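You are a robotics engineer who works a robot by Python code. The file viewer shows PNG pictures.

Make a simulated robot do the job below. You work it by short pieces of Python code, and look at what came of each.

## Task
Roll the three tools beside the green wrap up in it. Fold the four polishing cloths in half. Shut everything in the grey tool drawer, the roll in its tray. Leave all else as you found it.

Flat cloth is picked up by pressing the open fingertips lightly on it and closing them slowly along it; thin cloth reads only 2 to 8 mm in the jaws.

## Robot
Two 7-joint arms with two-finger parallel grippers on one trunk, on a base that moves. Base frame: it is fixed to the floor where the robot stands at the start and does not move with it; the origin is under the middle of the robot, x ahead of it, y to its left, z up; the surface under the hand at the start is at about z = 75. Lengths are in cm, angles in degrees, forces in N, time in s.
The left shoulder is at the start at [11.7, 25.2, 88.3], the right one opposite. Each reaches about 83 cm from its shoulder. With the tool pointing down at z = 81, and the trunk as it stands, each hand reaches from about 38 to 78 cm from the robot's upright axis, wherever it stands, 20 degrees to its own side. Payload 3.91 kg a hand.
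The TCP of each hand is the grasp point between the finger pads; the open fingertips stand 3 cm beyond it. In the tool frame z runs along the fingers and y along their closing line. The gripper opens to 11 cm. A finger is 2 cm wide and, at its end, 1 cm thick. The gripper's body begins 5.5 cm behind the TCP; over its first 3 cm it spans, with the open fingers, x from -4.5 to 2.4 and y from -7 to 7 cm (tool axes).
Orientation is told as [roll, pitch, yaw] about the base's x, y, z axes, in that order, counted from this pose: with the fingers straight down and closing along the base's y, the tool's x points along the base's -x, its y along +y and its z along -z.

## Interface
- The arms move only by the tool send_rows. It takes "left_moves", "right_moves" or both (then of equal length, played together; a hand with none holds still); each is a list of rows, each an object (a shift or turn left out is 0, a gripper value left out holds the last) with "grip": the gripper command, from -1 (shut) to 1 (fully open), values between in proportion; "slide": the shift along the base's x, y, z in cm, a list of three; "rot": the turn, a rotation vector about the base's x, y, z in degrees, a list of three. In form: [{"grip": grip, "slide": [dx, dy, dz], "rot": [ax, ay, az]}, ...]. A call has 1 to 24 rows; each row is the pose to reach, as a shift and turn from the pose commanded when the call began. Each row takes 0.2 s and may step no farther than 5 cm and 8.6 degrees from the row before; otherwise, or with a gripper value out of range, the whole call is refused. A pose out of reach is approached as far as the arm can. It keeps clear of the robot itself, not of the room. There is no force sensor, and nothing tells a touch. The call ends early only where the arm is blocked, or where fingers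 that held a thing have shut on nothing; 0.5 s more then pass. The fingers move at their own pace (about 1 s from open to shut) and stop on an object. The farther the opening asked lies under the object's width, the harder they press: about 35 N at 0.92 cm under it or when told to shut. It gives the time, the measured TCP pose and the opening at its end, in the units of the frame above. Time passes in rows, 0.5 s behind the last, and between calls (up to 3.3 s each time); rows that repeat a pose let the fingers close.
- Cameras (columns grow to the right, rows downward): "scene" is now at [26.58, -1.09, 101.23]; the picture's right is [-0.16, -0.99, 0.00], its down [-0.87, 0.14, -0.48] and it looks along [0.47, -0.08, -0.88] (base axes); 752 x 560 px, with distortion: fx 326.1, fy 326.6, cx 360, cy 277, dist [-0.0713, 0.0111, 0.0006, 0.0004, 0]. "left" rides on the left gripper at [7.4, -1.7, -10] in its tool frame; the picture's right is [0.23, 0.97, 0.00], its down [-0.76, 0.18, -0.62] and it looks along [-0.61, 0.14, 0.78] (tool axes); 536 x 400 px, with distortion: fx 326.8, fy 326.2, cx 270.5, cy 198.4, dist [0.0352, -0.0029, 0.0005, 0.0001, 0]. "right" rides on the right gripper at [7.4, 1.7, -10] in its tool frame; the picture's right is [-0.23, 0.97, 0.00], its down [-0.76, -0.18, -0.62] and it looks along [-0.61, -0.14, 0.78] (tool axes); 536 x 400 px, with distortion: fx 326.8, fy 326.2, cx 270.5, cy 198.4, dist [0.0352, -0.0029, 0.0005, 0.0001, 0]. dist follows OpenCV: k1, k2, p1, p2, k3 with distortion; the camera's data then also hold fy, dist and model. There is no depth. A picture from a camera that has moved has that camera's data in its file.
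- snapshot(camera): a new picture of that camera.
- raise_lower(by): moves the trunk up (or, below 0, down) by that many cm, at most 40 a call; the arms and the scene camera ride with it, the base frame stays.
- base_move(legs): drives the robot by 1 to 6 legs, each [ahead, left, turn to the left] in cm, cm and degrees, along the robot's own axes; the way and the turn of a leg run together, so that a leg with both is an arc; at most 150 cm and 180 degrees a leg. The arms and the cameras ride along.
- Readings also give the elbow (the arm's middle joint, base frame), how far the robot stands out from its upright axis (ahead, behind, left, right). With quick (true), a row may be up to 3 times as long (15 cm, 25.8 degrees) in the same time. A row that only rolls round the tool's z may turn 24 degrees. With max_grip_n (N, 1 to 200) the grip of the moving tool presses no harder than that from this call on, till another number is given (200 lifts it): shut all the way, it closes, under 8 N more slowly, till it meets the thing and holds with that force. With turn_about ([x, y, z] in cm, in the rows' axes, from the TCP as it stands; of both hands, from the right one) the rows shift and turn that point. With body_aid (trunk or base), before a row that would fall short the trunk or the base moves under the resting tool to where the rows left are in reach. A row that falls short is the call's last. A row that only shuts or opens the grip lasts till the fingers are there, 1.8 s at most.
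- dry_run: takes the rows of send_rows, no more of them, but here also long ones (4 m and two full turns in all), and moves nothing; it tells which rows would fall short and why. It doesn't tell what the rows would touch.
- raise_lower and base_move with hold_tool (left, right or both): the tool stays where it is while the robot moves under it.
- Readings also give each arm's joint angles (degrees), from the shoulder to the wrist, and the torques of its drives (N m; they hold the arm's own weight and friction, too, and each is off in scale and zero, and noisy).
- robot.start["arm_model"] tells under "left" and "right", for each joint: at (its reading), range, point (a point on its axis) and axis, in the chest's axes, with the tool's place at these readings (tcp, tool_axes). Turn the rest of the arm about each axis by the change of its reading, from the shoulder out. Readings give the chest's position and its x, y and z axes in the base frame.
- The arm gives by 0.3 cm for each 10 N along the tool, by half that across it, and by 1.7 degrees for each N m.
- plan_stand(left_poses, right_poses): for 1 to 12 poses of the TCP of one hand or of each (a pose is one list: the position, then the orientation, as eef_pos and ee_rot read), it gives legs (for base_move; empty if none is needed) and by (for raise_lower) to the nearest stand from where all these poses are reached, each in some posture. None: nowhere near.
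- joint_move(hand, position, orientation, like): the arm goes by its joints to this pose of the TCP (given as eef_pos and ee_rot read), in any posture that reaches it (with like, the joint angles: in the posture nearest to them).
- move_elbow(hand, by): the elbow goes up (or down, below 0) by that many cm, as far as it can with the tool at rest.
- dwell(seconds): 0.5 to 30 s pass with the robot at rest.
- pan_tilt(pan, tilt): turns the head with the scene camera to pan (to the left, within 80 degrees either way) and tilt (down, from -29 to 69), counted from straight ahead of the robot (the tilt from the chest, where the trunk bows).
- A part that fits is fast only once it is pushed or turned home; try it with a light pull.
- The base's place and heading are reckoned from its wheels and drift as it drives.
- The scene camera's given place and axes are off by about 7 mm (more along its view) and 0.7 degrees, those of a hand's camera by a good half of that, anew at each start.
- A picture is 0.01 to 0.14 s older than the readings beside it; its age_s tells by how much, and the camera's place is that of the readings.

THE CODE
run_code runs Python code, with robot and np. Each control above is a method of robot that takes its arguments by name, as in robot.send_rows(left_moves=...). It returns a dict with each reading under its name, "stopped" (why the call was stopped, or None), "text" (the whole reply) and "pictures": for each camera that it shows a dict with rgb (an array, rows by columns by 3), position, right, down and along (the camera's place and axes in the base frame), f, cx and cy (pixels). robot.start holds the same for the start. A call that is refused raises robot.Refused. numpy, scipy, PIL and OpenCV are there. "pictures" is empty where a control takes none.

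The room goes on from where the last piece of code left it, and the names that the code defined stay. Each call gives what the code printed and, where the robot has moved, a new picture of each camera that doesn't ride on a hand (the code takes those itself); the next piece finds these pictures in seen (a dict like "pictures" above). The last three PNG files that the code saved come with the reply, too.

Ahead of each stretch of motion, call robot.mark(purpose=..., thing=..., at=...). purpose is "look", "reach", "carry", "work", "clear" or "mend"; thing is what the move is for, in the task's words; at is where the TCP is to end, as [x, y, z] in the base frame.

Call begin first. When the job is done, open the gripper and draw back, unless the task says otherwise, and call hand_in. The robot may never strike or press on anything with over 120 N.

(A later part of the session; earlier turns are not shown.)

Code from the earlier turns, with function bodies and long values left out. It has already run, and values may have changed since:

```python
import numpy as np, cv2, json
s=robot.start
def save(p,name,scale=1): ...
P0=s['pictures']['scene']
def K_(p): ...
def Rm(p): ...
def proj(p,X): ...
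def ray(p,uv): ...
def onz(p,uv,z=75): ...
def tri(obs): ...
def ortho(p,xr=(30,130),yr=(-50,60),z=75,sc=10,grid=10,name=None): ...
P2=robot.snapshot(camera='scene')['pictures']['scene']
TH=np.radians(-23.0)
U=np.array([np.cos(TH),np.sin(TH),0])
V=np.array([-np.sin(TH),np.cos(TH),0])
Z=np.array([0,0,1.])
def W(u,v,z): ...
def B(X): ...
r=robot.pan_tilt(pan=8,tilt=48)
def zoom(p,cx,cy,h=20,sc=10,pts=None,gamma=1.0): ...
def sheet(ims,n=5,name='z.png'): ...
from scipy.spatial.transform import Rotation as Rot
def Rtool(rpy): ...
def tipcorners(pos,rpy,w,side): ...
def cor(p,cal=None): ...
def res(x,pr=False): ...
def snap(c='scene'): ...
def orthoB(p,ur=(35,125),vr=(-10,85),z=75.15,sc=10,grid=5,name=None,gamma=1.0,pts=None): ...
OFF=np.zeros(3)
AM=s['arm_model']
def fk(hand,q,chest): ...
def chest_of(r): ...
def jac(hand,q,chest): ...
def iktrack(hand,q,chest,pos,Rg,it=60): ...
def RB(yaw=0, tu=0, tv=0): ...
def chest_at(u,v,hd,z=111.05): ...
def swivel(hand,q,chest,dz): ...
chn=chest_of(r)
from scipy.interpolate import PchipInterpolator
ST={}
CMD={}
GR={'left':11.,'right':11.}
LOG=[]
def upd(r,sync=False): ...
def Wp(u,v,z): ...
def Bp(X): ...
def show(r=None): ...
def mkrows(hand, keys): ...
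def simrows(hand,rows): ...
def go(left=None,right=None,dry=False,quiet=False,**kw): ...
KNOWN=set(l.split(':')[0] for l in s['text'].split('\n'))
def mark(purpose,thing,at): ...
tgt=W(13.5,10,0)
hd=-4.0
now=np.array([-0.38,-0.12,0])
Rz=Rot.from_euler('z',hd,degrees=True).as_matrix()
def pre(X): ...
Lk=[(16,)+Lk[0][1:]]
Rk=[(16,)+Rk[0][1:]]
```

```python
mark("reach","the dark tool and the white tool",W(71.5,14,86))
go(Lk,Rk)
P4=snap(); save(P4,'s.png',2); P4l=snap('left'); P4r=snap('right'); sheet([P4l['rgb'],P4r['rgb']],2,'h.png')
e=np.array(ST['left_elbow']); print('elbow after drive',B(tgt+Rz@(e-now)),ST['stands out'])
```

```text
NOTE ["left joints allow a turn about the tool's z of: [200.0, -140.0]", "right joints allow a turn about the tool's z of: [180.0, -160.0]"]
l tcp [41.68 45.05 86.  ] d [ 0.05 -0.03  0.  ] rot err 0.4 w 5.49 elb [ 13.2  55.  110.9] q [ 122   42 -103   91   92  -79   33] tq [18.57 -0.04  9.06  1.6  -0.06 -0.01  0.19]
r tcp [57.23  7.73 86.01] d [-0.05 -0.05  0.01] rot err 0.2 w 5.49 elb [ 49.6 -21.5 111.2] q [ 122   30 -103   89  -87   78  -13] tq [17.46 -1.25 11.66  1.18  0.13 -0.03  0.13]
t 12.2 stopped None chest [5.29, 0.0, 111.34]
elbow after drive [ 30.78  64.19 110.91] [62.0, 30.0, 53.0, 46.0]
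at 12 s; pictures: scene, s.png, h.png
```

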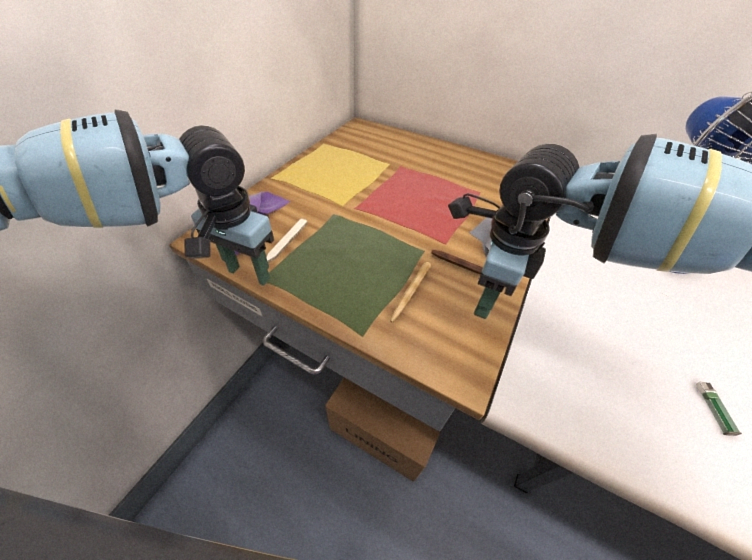

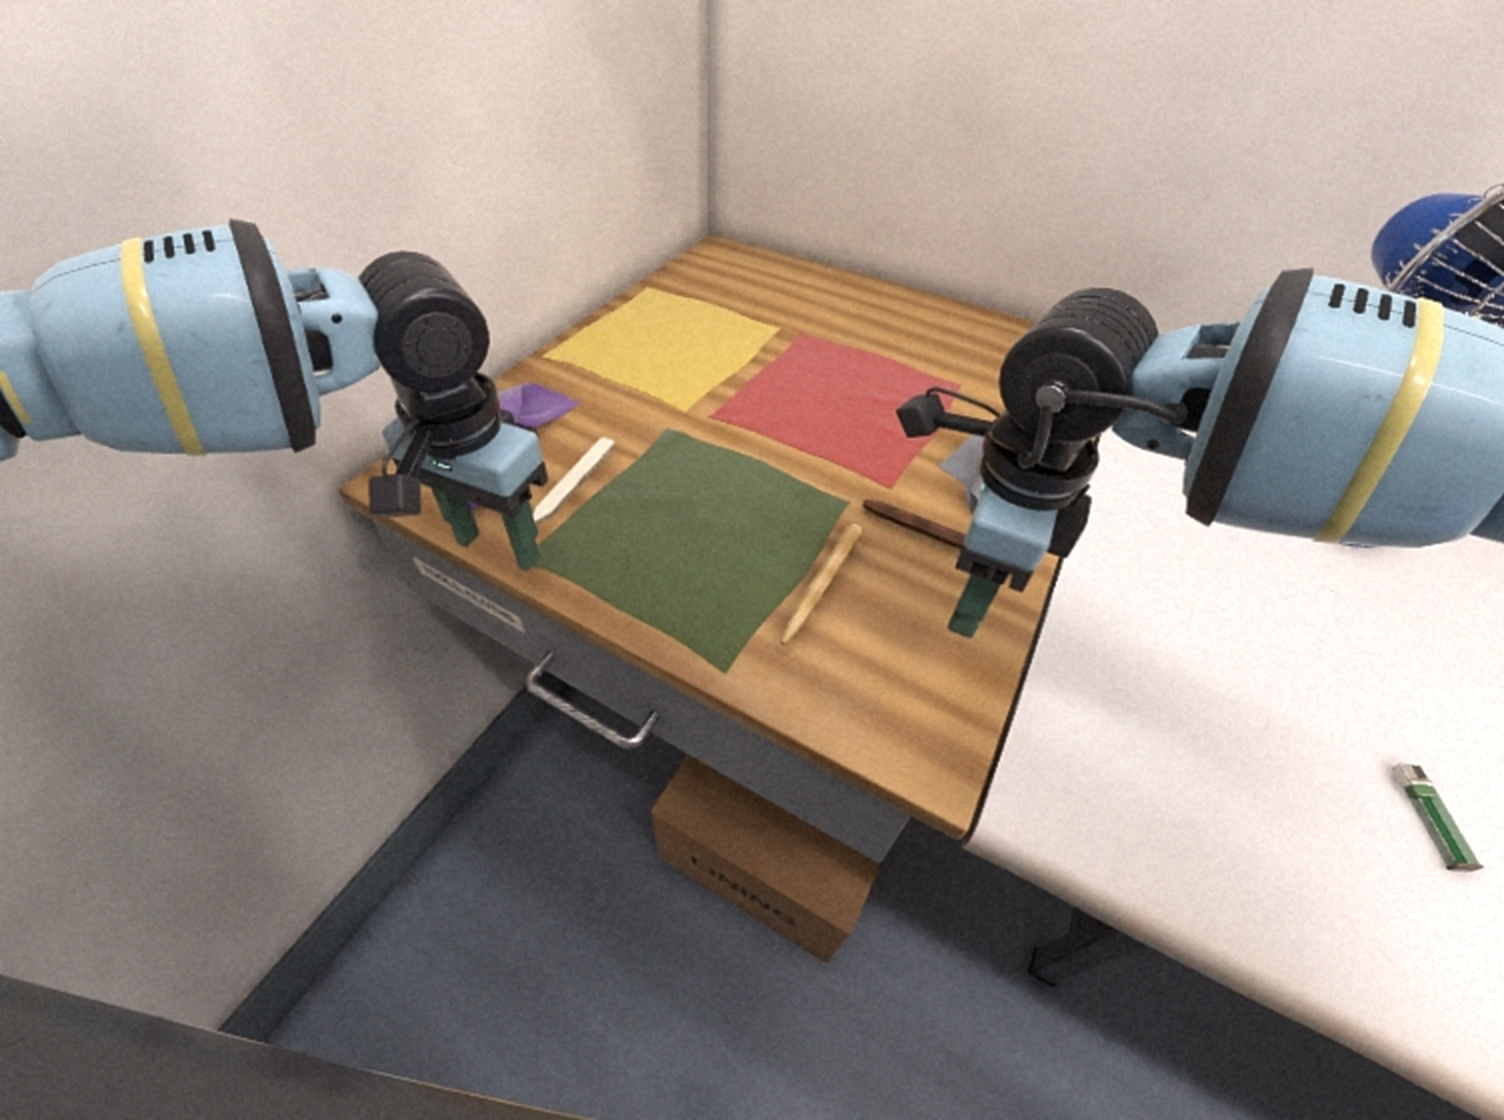

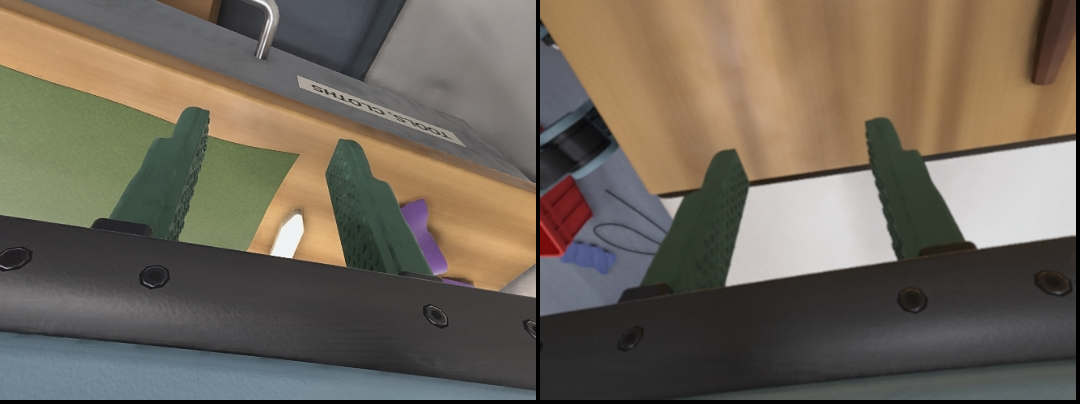

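```python
print(B(onz(P4r,[(10,165),(50,130),(70,110),(40,185),(20,260)],0)),B(onz(P4r,[(10,165),(50,130),(70,110)],15)))
a=orthoB(P4,ur=(42,82),vr=(0,60),sc=20,grid=2,z=75.6,name='a.png')
sheet([zoom(P0,113,85,h=45,sc=5),zoom(P0,408,60,h=62,sc=4),zoom(P2,70,395,h=62,sc=4),zoom(P4r,505,50,h=50,sc=5),zoom(P4l,288,235,h=40,sc=6),zoom(P4r,50,170,h=110,sc=2,gamma=0.7)],3)
```

```text
[[-38.02 -31.36   0.  ]
 [-17.54 -21.45   0.  ]
 [ -7.86 -16.25   0.  ]
 [-33.25 -40.63  -0.  ]
 [-64.68 -75.78   0.  ]] [[-22.82 -24.11  15.  ]
 [ -5.56 -15.75  15.  ]
 [  2.61 -11.38  15.  ]]
at 12 s; pictures: a.png, z.png
```

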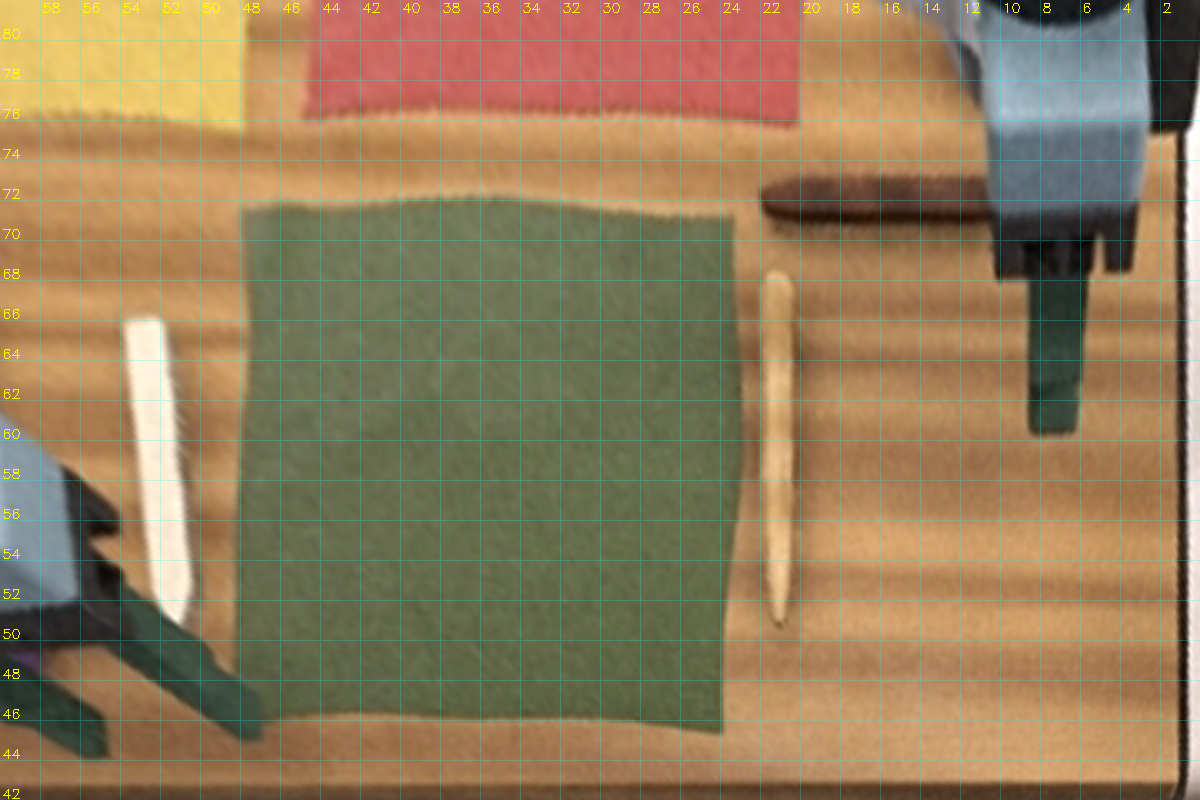

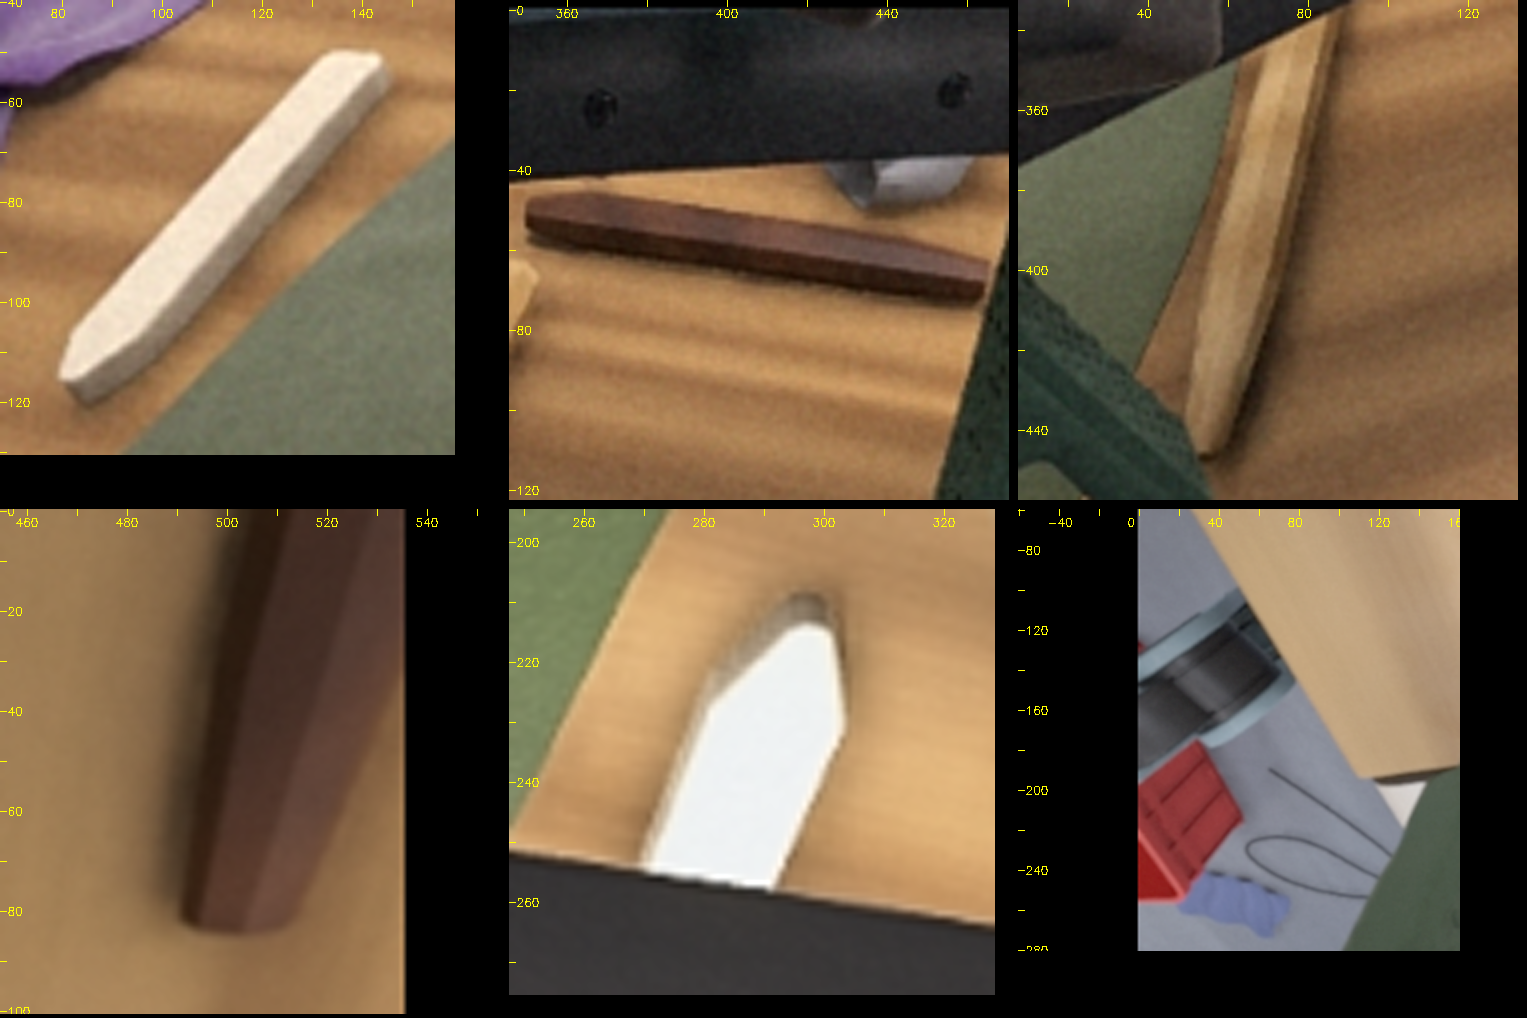

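```python
mark("reach","the dark tool and the white tool",W(71.5,14,86))
d=Rot.from_euler('z',2,degrees=True).apply(tgt-now)
r=robot.base_move(legs=[[float(d[0]),float(d[1]),-4.0]]); upd(r,True); print(r['text']); show()
P5=snap(); P5l=snap('left'); P5r=snap('right'); sheet([P5l['rgb'],P5r['rgb']],2,'h.png'); save(P5,'s.png',2)
orthoB(P5,ur=(38,108),vr=(-5,80),sc=12,name='a.png')
```

```text
time: 14.0
left_eef_pos: [74.53, 25.22, 85.96]
left_ee_rot: [0.2, 0.1, -19.3]
left_width: 5.49
left_joint angles: [122.3, 42.4, -103.2, 90.9, 91.7, -78.8, 32.8]
left_joint torques: [18.66, 0.43, 9.07, 1.07, 0.12, -0.14, 0.11]
left_elbow: [53.59, 47.1, 110.9]
right_eef_pos: [71.51, -15.08, 85.98]
right_ee_rot: [-0.1, -0.1, -113.2]
right_width: 5.49
right_joint angles: [122.4, 29.8, -103.3, 88.5, -87.1, 78.3, -12.7]
right_joint torques: [16.73, -1.4, 11.82, 0.36, 0.31, 0.08, 0.2]
right_elbow: [51.4, -37.68, 111.18]
trunk travel left (down, up): [-36.8, 14.6]
robot x, y, heading: [16.77, 4.02, -3.7]
stands out: [62.0, 30.0, 53.0, 46.0]
chest position: [22.25, 3.68, 111.32]
chest axes: [[0.8678, -0.0612, -0.4931], [0.0703, 0.9975, -0.0001], [0.4919, -0.0346, 0.87]]
head pan, tilt: [8.1, 48.0]
l tcp [58.75 52.34 85.96] d [0. 0. 0.] rot err 0.0 w 5.49 elb [ 30.9  64.3 110.9] q [ 122   42 -103   91   92  -79   33] tq [18.66  0.43  9.07  1.07  0.12 -0.14  0.11]
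r tcp [71.72 14.06 85.98] d [0. 0. 0.] rot err 0.0 w 5.49 elb [ 62.  -14.6 111.2] q [ 122   30 -103   88  -87   78  -13] tq [16.73 -1.4  11.82  0.36  0.31  0.08  0.2 ]
t 14.0 stopped None chest [22.25, 3.68, 111.32]
at 14 s; pictures: scene, h.png, s.png, a.png
```

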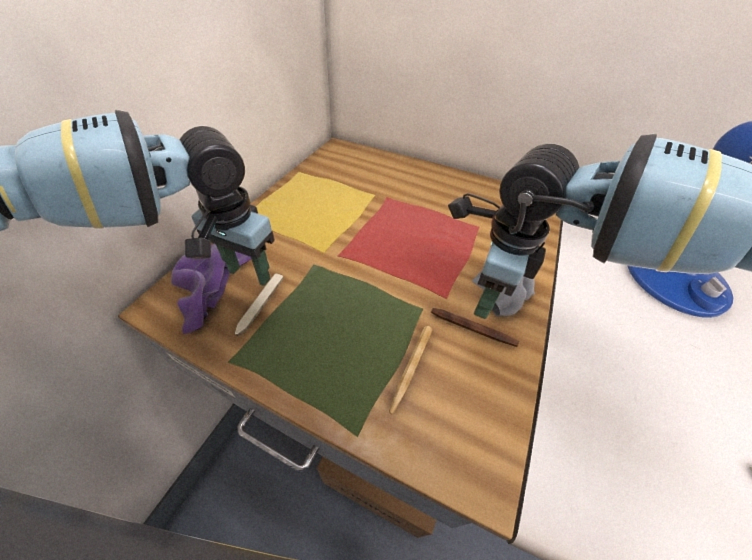

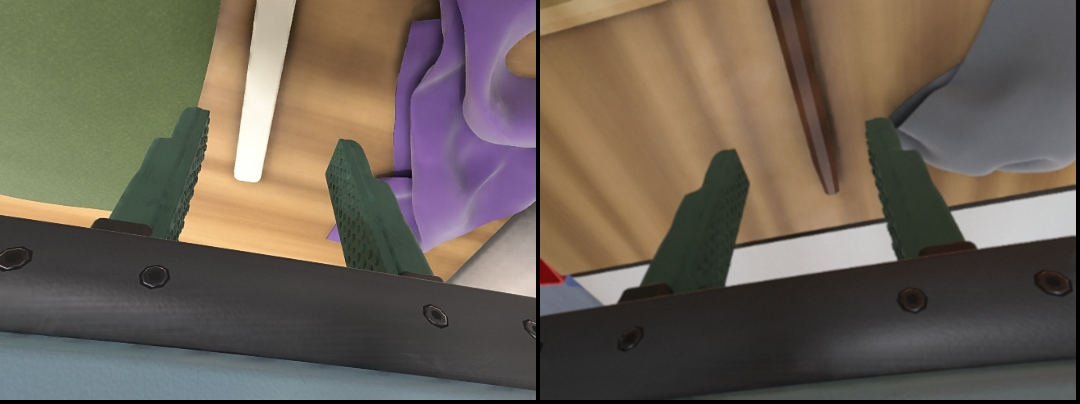

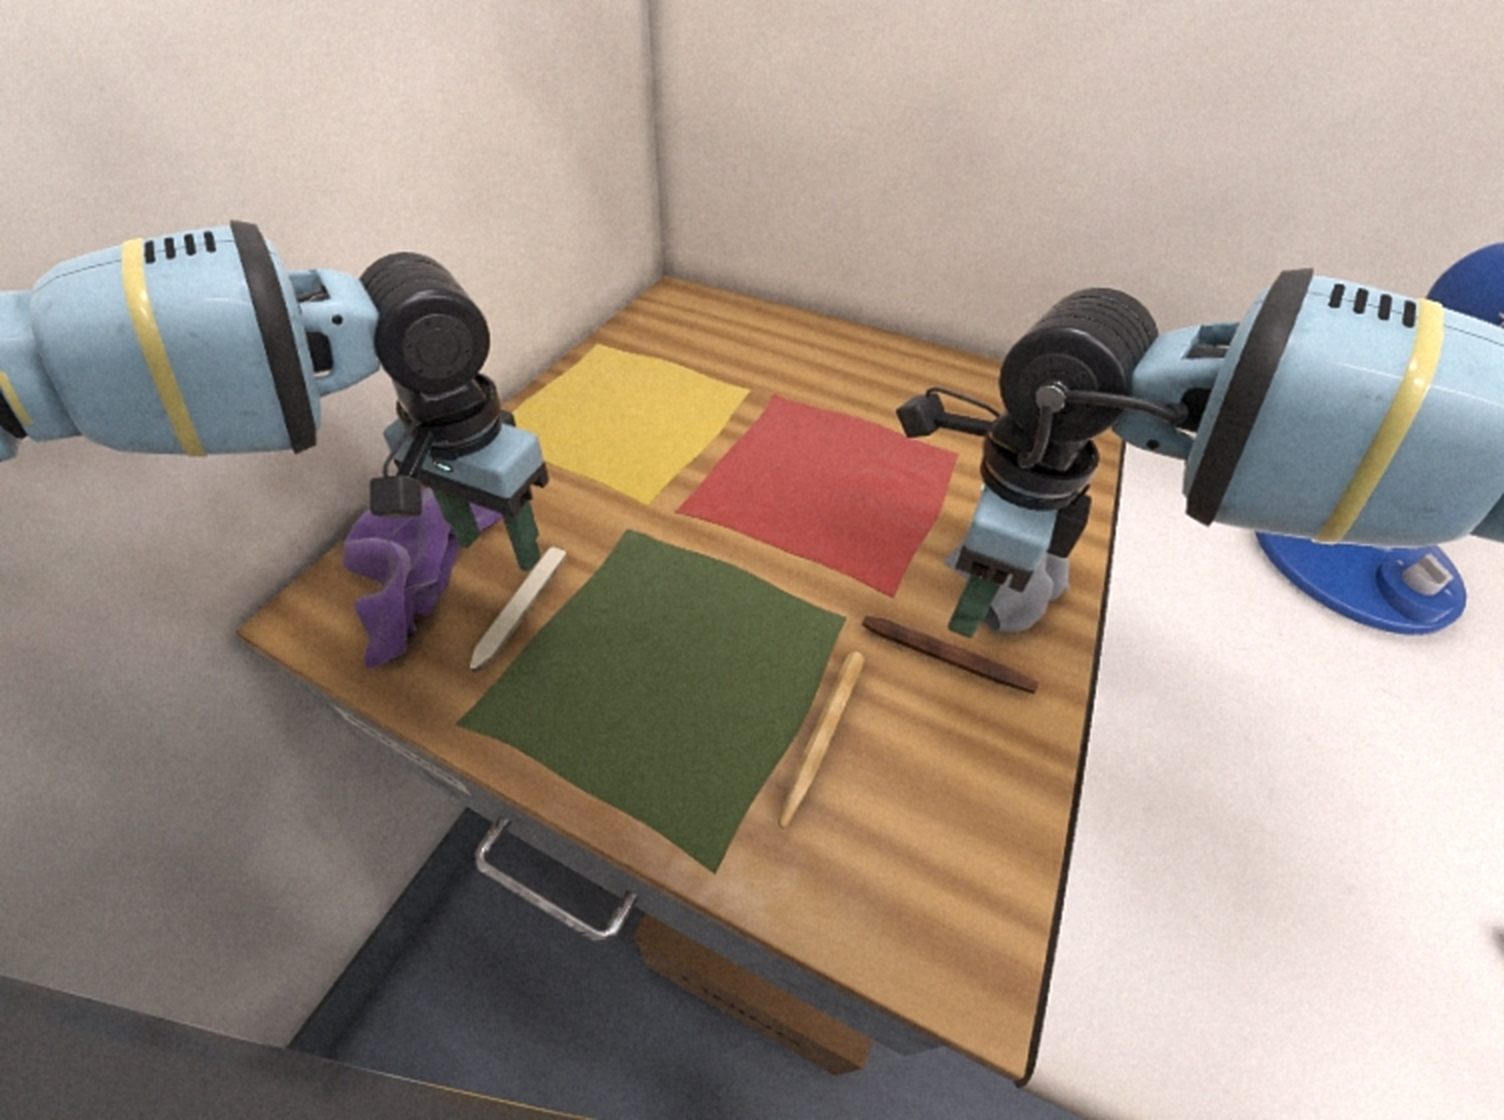

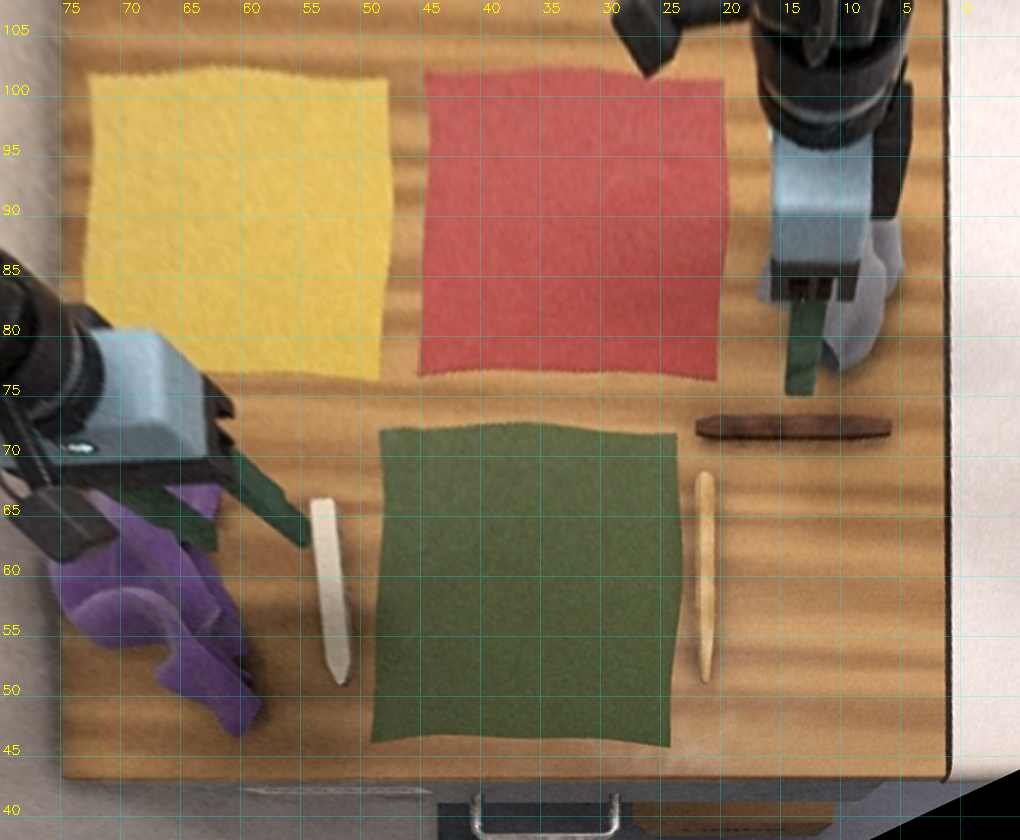

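```python
a=orthoB(P5l,ur=(50,74),vr=(44,74),sc=20,grid=2,z=75.9); b=orthoB(P5r,ur=(62,86),vr=(0,26),sc=20,grid=2,z=75.8)
c=orthoB(P5,ur=(50,74),vr=(44,74),sc=20,grid=2,z=75.9); d=orthoB(P5,ur=(50,78),vr=(0,26),sc=20,grid=2,z=75.8)
sheet([a,b,c,d],2)
print(tri([(P5r,(292,192)),(P4r,(502,83)),(P5,(517,344))]))
print(tri([(P5l,(248,182)),(P5,(278.5,274.5)),(cor(P0),(138.5,50))]))
```

```text
(array([ 68.28, -22.75,  75.41]), [array([-1.1,  0.3]), array([ 6.7, -3.2]), array([0.6, 1.5])])
(array([81.38, 22.86, 75.77]), [array([ 0. , -1.2]), array([ 0.1, -0.5]), array([-0. ,  0.1])])
at 14 s; pictures: z.png
```

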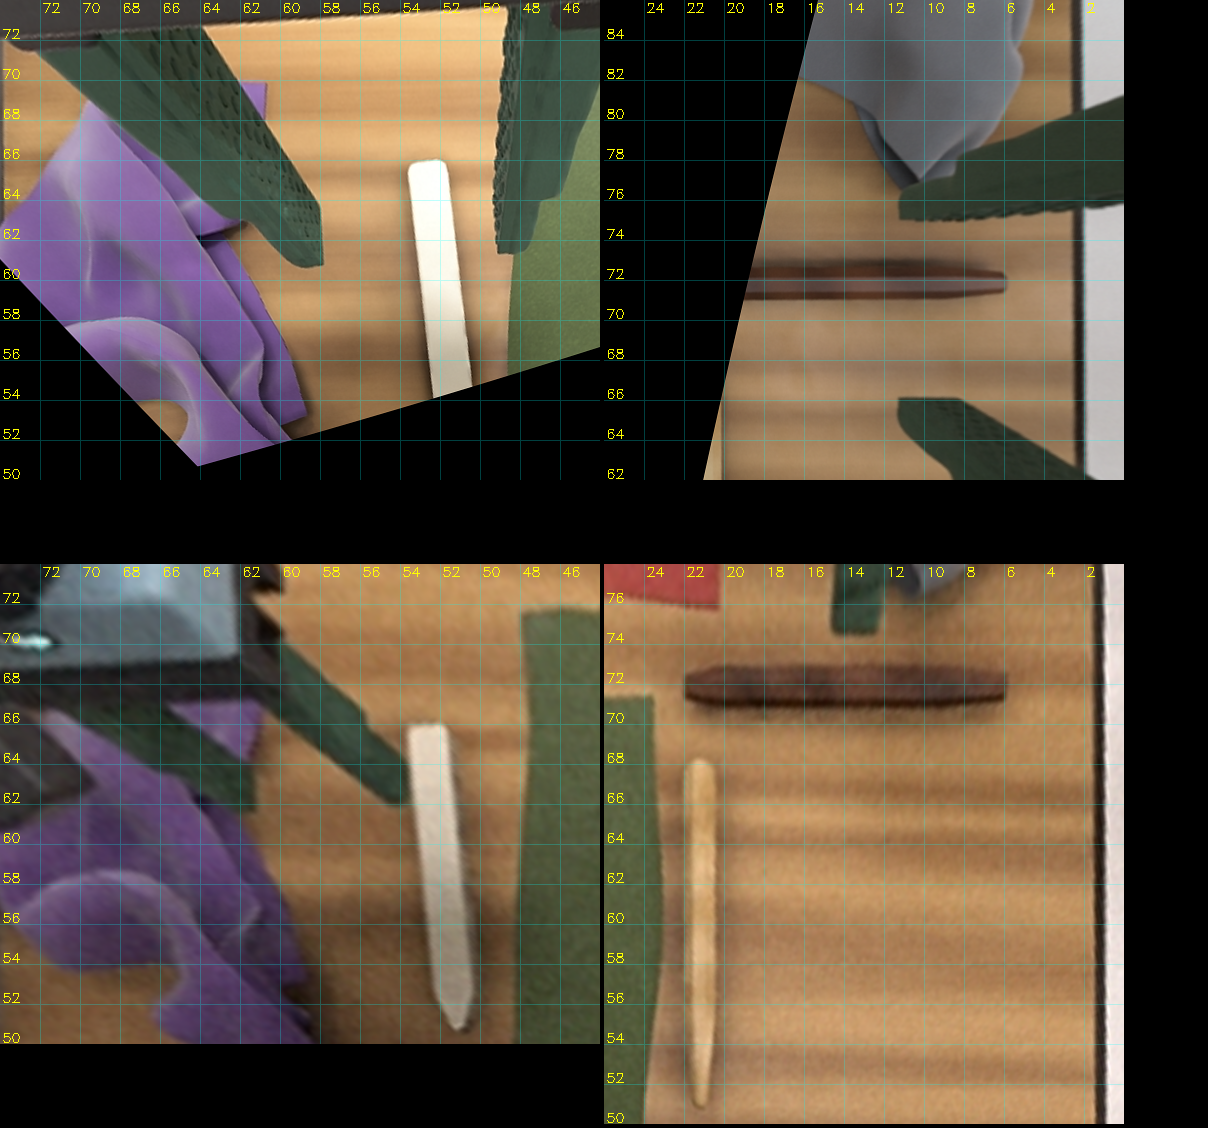

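```python
KNOWN|={"left joints allow a turn about the tool's z of","right joints allow a turn about the tool's z of"}
mark("reach","the dark tool and the white tool",Wp(71.9,14,78.1))
go([(5,Wp(58.6,51.9,80.5),RB(6.3),4.5),(9,Wp(58.6,51.9,78.3),None,None)],[(5,Wp(71.9,14,80.5),RB(-90),4.5),(9,Wp(71.9,14,78.1),None,None)])
def hands(name='h.png',sc=1.4,g=1.0):
    a=snap('left');b=snap('right')
    sheet([cv2.resize((255*(p['rgb']/255.)**g).astype(np.uint8),None,fx=sc,fy=sc,interpolation=cv2.INTER_CUBIC) for p in(a,b)],2,name); return a,b
P6l,P6r=hands()
print(tri([(P5l,(248,182)),(P5,(278.5,274.5))]))
```

```text
l tcp [58.57 51.91 78.37] d [-0.03  0.01  0.07] rot err 0.1 w 4.4 elb [ 31.8  63.6 107.4] q [ 115   40 -106   88   87  -71   36] tq [18.43  1.6   8.37  1.98 -0.02 -0.13  0.1 ]
r tcp [71.87 13.97 78.13] d [-0.03 -0.03  0.03] rot err 0.2 w 4.51 elb [ 62.  -13.6 107. ] q [ 114   28 -106   84  -93   72  -14] tq [16.84 -1.41 11.33  0.97  0.1  -0.1   0.22]
t 16.1 stopped None chest [22.19, 3.66, 111.39]
(array([81.4 , 22.86, 75.73]), [array([ 0.2, -1.3]), array([ 0.2, -0.5])])
at 16 s; pictures: scene, h.png
```

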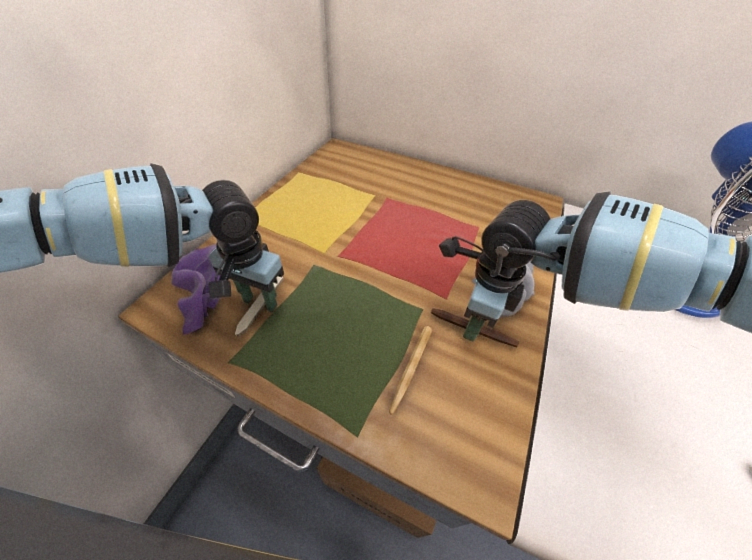

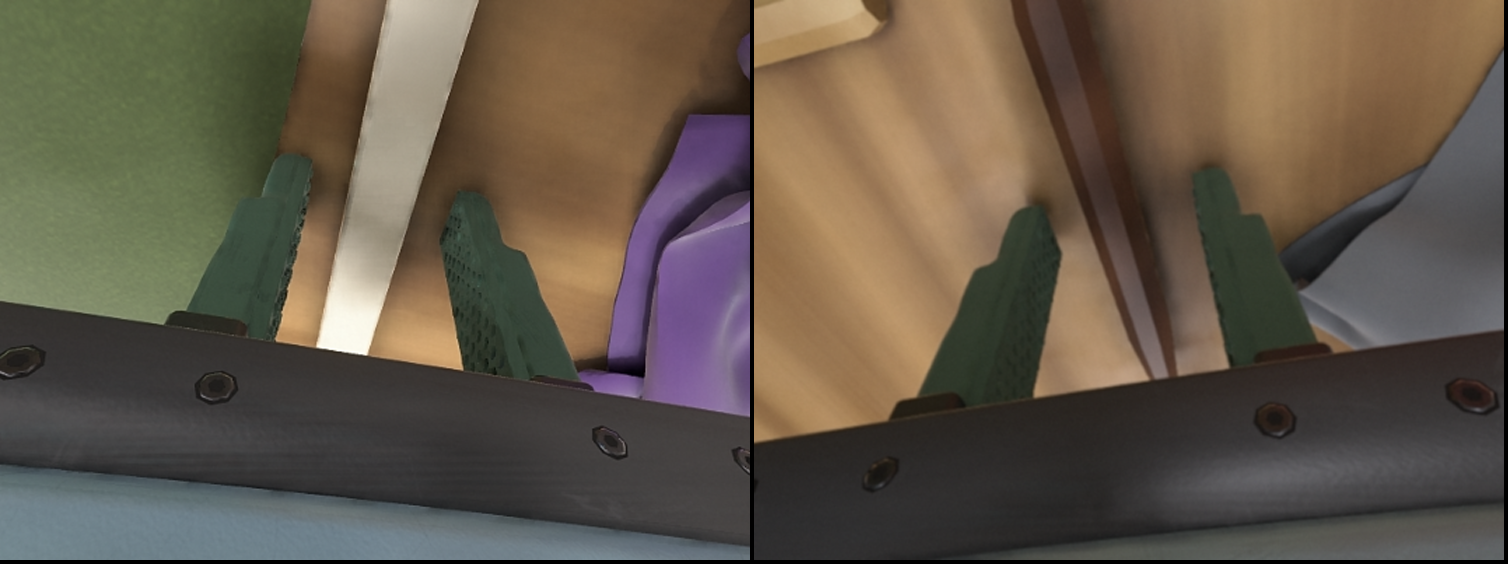

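```python
def sweep(pa,pb,ur,vr,zs,maskf=None):
    out=[]
    for z in zs:
        A=orthoB(pa,ur,vr,z,sc=12,grid=0).astype(np.float32);B_=orthoB(pb,ur,vr,z,sc=12,grid=0).astype(np.float32)
        ok=lambda I:(I[...,0]>I[...,1]*1.1)&(I[...,1]>I[...,2]*1.1)&(I[...,0]>70)
        m=cv2.erode((ok(A)&ok(B_)).astype(np.uint8),np.ones((13,13)))>0
        hp=lambda I:cv2.GaussianBlur(np.log(I[...,0]+1),(0,0),1.2)-cv2.GaussianBlur(np.log(I[...,0]+1),(0,0),5)
        a=hp(A)[m];b=hp(B_)[m]; out.append(np.corrcoef(a,b)[0,1])
    return np.array(out)
zs=np.arange(73.6,76.4,0.2); print(zs)
print('right',sweep(P5r,P6r,(60,82),(2,19),zs))
print('left',sweep(P5l,P6l,(52,72),(48,60),zs))
sheet([zoom(P5l,412,20,h=12,sc=9),zoom(P6l,492,82,h=12,sc=9)],2)
print(tri([(P5l,(412,20)),(P6l,(492,82))]))
```

```text
[73.6 73.8 74.  74.2 74.4 74.6 74.8 75.  75.2 75.4 75.6 75.8 76.  76.2 76.4]
right [0.2  0.21 0.22 0.24 0.25 0.25 0.25 0.27 0.27 0.26 0.24 0.23 0.24 0.23 0.19]
left [-0.04 -0.02  0.    0.02  0.05  0.08  0.1   0.12  0.15  0.18  0.19  0.19  0.18  0.17  0.16]
(array([71.88, 33.13, 75.94]), [array([-0.3,  0.4]), array([ 0.5, -0.6])])
at 16 s; pictures: z.png
```

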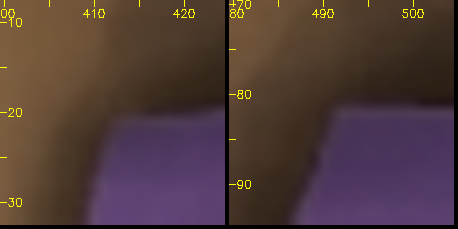

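```python
go([(4,None,None,0)],[(4,None,None,0)],max_grip_n=25)
Lk=[(4,Wp(58.6,52.5,82),None,None),(16,Wp(58,57,88),RB(-40),None)]
Rk=[(3,Wp(71.6,14.5,81),None,None),(11,Wp(58.5,35,81),None,None),(14,Wp(57.9,36.2,78.9),None,None),(16,Wp(57.9,36.2,78.35),None,None)]
go(Lk,Rk,dry=True)
```

```text
l tcp [58.56 51.92 78.37] d [-0.04  0.02  0.07] rot err 0.1 w 1.9 elb [ 31.8  63.6 107.4] q [ 115   40 -106   88   87  -71   36] tq [18.86  0.94  8.86  1.72  0.03 -0.09  0.05]
r tcp [71.86 13.98 78.12] d [-0.04 -0.02  0.02] rot err 0.2 w 1.57 elb [ 62.  -13.6 107. ] q [ 114   28 -106   84  -93   72  -14] tq [16.87 -1.19 11.06  1.12  0.22  0.03  0.18]
t 17.6 stopped None chest [22.2, 3.67, 111.39]
left sim: rows 16 step 1.0 cm 6.6 deg err 0.0 max elbow v 65.6 min z 108 limit margin 34 end q [ 123.   47. -102.   88.   93.  -81.  -18.]
right sim: rows 16 step 4.3 cm 0.0 deg err 0.0 max elbow v 6.4 min z 105 limit margin 15 end q [ 112.   -8. -104.   65.  -92.   75.    4.]
dry: every row is in reach
at 18 s; pictures: scene
```

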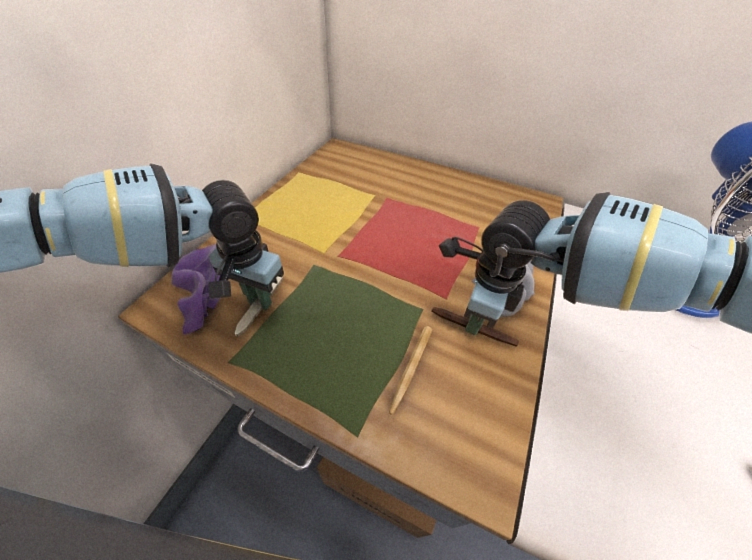

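```python
mark("carry","the dark tool",Wp(57.9,36.2,78.35))
Lk=[(4,Wp(58.6,52.5,82),RB(0),None),(18,Wp(59,57,86),RB(-90),None)]
Rk=[(3,Wp(71.6,14.5,81),None,None),(12,Wp(58.5,35,81),None,None),(15,Wp(57.9,36.2,78.9),None,None),(18,Wp(57.9,36.2,78.35),None,None)]
go(Lk,Rk)
P7l,P7r=hands()
```

```text
Traceback (most recent call last):
  File "code23", line 5, in <module>
    go(Lk,Rk)
    ~~^^^^^^^
  File "code15", line 50, in go
    r=robot.send_rows(**mv,**kw); upd(r); LOG.append(r['text'])
Refused: row 16 steps farther than a row can; nothing moved
at 18 s; pictures: scene
```

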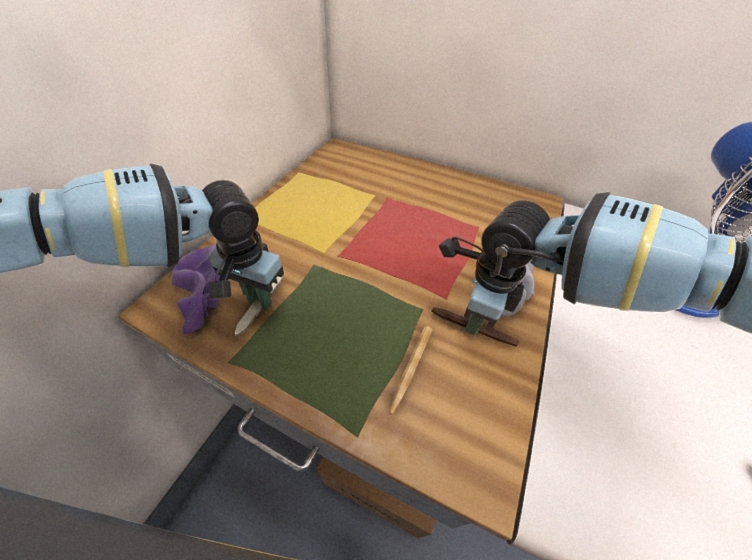

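```python
from scipy.interpolate import CubicHermiteSpline
def mkrows(hand,keys,stretch=1.0):
    p0,R0_=CMD[hand]; ks=[0];P=[p0];Rs=[R0_];G=[GR[hand]]
    for k,p,R_,g in keys:
        ks.append(k);P.append(P[-1] if p is None else np.array(p,float))
        Rs.append(Rs[-1] if R_ is None else R_); G.append(G[-1] if g is None else g)
    Rv=[np.zeros(3)]
    for R_ in Rs[1:]:
        rv=Rot.from_matrix(R_@R0_.T).as_rotvec(degrees=True); n=np.linalg.norm(rv)
        if n>1e-6:
            alt=rv*(n-360)/n
            if np.linalg.norm(alt-Rv[-1])<np.linalg.norm(rv-Rv[-1]): rv=alt
        Rv.append(rv)
    ks=np.array(ks,float)*stretch; t=np.minimum(np.arange(1,int(np.ceil(ks[-1]-1e-6))+1),ks[-1])
    def f(A):
        A=np.array(A); d=PchipInterpolator(ks,A,axis=0).derivative()(ks)
        d[0]=0.6*(A[1]-A[0])/(ks[1]-ks[0]); d[-1]=0.5*(A[-1]-A[-2])/(ks[-1]-ks[-2])
        return CubicHermiteSpline(ks,A,d,axis=0)(t)
    Pb=f(B(np.array(P)-p0)); Pw=Pb[:,:1]*U+Pb[:,1:2]*V+Pb[:,2:]*Z
    Rr=f(Rv); Gg=np.interp(t,ks,G)
    return [{'grip':float(np.clip(g/5.5-1,-1,1)),'slide':[float(a) for a in p],'rot':[float(a) for a in rv]} for p,rv,g in zip(Pw,Rr,Gg)]
def steps(rows):
    P=np.array([[0,0,0]]+[w['slide'] for w in rows]); Rr=Rot.from_rotvec([[0,0,0]]+[w['rot'] for w in rows],degrees=True)
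    return np.linalg.norm(np.diff(P,axis=0),axis=1).max(),np.degrees((Rr[1:]*Rr[:-1].inv()).magnitude()).max()
def go(left=None,right=None,dry=False,quiet=False,**kw):
    st=1.0
    while True:
        rows={h:mkrows(h,k,st) for h,k in(('left',left),('right',right)) if k}
        if all(steps(v)[0]<4.8 and steps(v)[1]<8.3 for v in rows.values()): break
        st*=1.05
    n=max(len(v) for v in rows.values())
    for h in rows: rows[h]+= [rows[h][-1]]*(n-len(rows[h]))
    if dry:
        for h in rows: simrows(h,rows[h])
        idx=np.unique(np.round(np.linspace(0,n-1,min(n,24))).astype(int))
        print('dry:',robot.dry_run(**{h+'_moves':[rows[h][i] for i in idx] for h in rows})['text']); return
    absr={h:[(CMD[h][0]+w['slide'],Rot.from_rotvec(w['rot'],degrees=True).as_matrix()@CMD[h][1],w['grip']) for w in rows[h]] for h in rows}
    nch=(n+23)//24; bounds=np.round(np.linspace(0,n,nch+1)).astype(int)
    for a,b in zip(bounds[:-1],bounds[1:]):
        mv={h+'_moves':[{'grip':g,'slide':[float(x) for x in p-CMD[h][0]],'rot':[float(x) for x in Rot.from_matrix(R_@CMD[h][1].T).as_rotvec(degrees=True)]} for p,R_,g in absr[h][a:b]] for h in rows}
        r=robot.send_rows(**mv,**kw); upd(r); LOG.append(r['text'])
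        for h in rows: CMD[h]=absr[h][b-1][:2]; GR[h]=(absr[h][b-1][2]+1)*5.5
        extra=[l for l in r['text'].split('\n') if l.split(':')[0] not in KNOWN]
        if extra: print('NOTE',extra)
        if r['stopped'] or any('short' in l for l in extra):
            print('STOPPED',r['stopped']); upd(r,True); show(); raise RuntimeError('stopped')
    if not quiet: show()
    return r
go(Lk,Rk)
P7l,P7r=hands()
```

```text
l tcp [58.96 56.99 86.02] d [-0.04 -0.01  0.02] rot err 0.1 w 1.9 elb [ 29.7  65.1 110.6] q [ 121   45 -102   86   92  -80  -69] tq [18.74  0.77  8.74  1.44 -0.06 -0.02  0.09]
r tcp [57.89 36.21 78.4 ] d [-0.01  0.01  0.05] rot err 0.2 w 1.57 elb [ 56.9   6.3 105.3] q [ 112   -8 -104   66  -92   75    4] tq [16.64 -1.77 10.41  1.62  0.23  0.02  0.22]
t 21.6 stopped None chest [22.22, 3.69, 111.36]
at 22 s; pictures: scene, h.png
```

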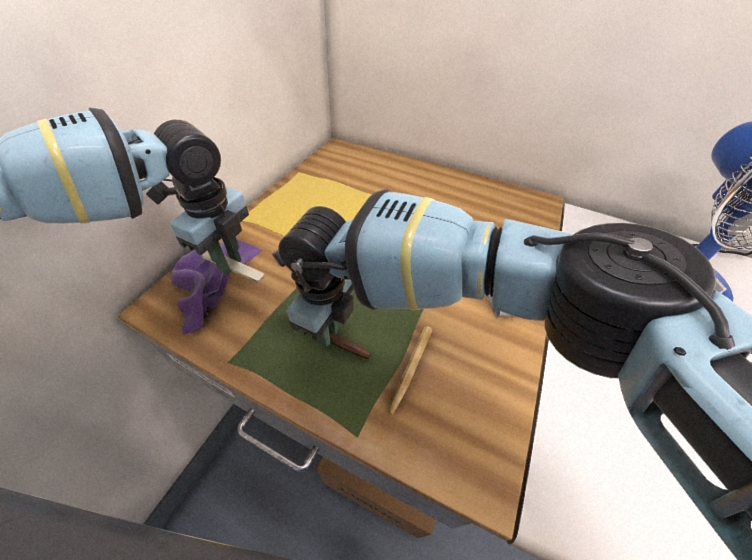

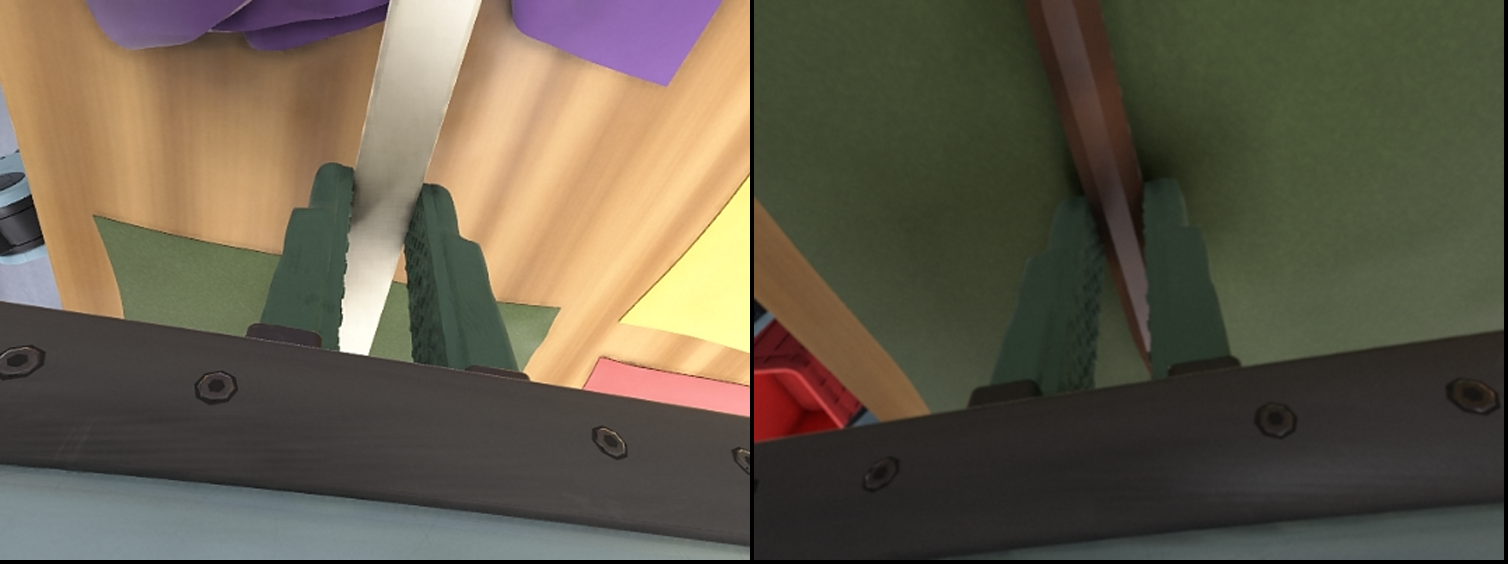

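```python
mark("clear","the dark tool",Wp(57.9,36.2,81))
go(right=[(2,None,None,2.9),(3,None,None,None)],quiet=True)
mark("reach","the light wooden tool",Wp(60,21.1,78.15))
go(right=[(3,Wp(57.9,35.8,81.3),None,None),(15,Wp(60,21.1,81),RB(0),3.0),(19,Wp(60,21.1,78.15),None,None)])
P8l,P8r=hands(); P8=snap()
```

```text
l tcp [58.96 56.98 86.01] d [-0.04 -0.02  0.01] rot err 0.2 w 1.9 elb [ 29.7  65.1 110.6] q [ 121   45 -102   86   92  -80  -69] tq [18.81  0.22  8.61  1.34 -0.01 -0.11  0.1 ]
r tcp [59.97 21.07 78.13] d [-0.03 -0.03 -0.02] rot err 0.4 w 2.88 elb [ 61.9  -7.9 107.4] q [ 116   18 -108   98  -96   71  -80] tq [16.21 -1.56 11.79  2.1   0.21  0.12  0.18]
t 28.8 stopped None chest [22.22, 3.66, 111.35]
at 29 s; pictures: scene, h.png
```

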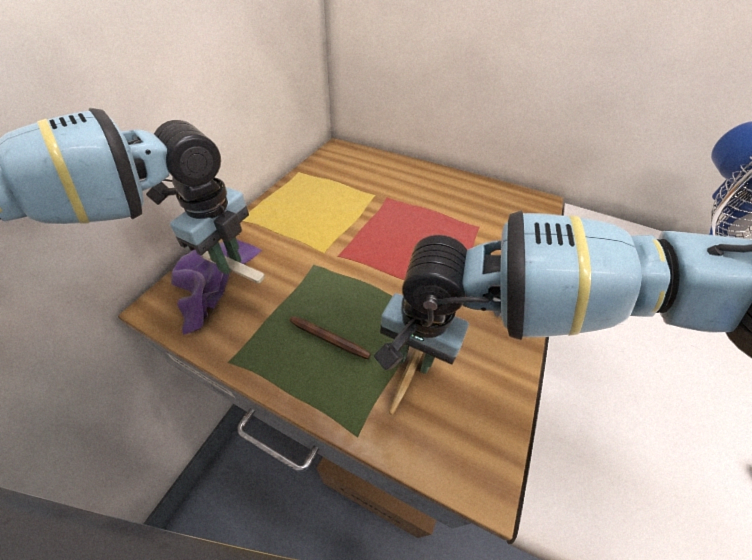

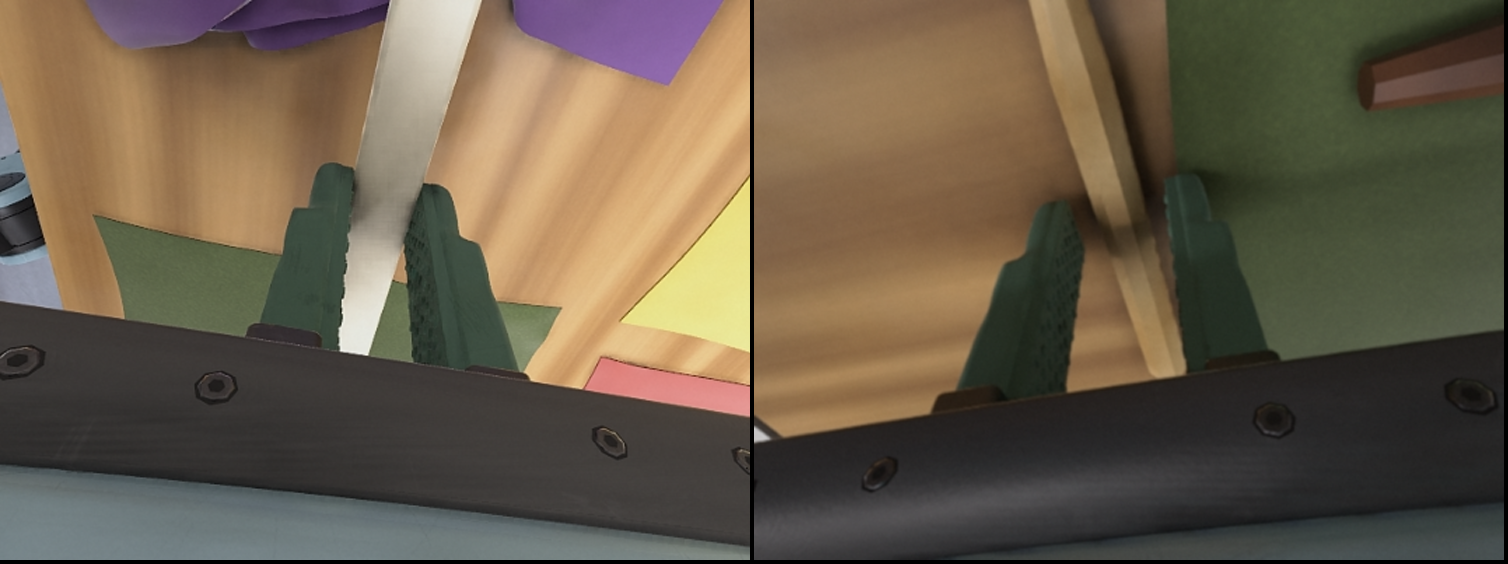

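```python
go(right=[(3,None,None,0)],quiet=True); print(ST['right_width'])
mark("carry","the light wooden tool",Wp(56.15,36,79.6))
go(right=[(3,Wp(59.8,21.3,81),RB(-3),None),(15,Wp(56.2,35.5,81),RB(-90),None),(18,Wp(56.15,35.9,79.6),None,None)])
P9l,P9r=hands()
sheet([orthoB(P8,ur=(44,74),vr=(20,52),sc=20,grid=2,z=75.9),orthoB(P9r,ur=(44,74),vr=(20,52),sc=20,grid=2,z=75.9)],2)
```

```text
1.37
l tcp [58.96 56.98 86.01] d [-0.04 -0.02  0.01] rot err 0.2 w 1.9 elb [ 29.7  65.1 110.5] q [ 122   45 -102   86   92  -80  -69] tq [19.02  0.02  8.86  1.73  0.   -0.09  0.11]
r tcp [56.18 35.9  79.67] d [0.03 0.   0.07] rot err 0.1 w 1.37 elb [ 57.2   5.9 106. ] q [ 113   -7 -103   71  -92   76    8] tq [16.39 -2.67 11.07  1.69  0.25  0.04  0.19]
t 35.3 stopped None chest [22.23, 3.68, 111.25]
at 35 s; pictures: scene, h.png, z.png
```

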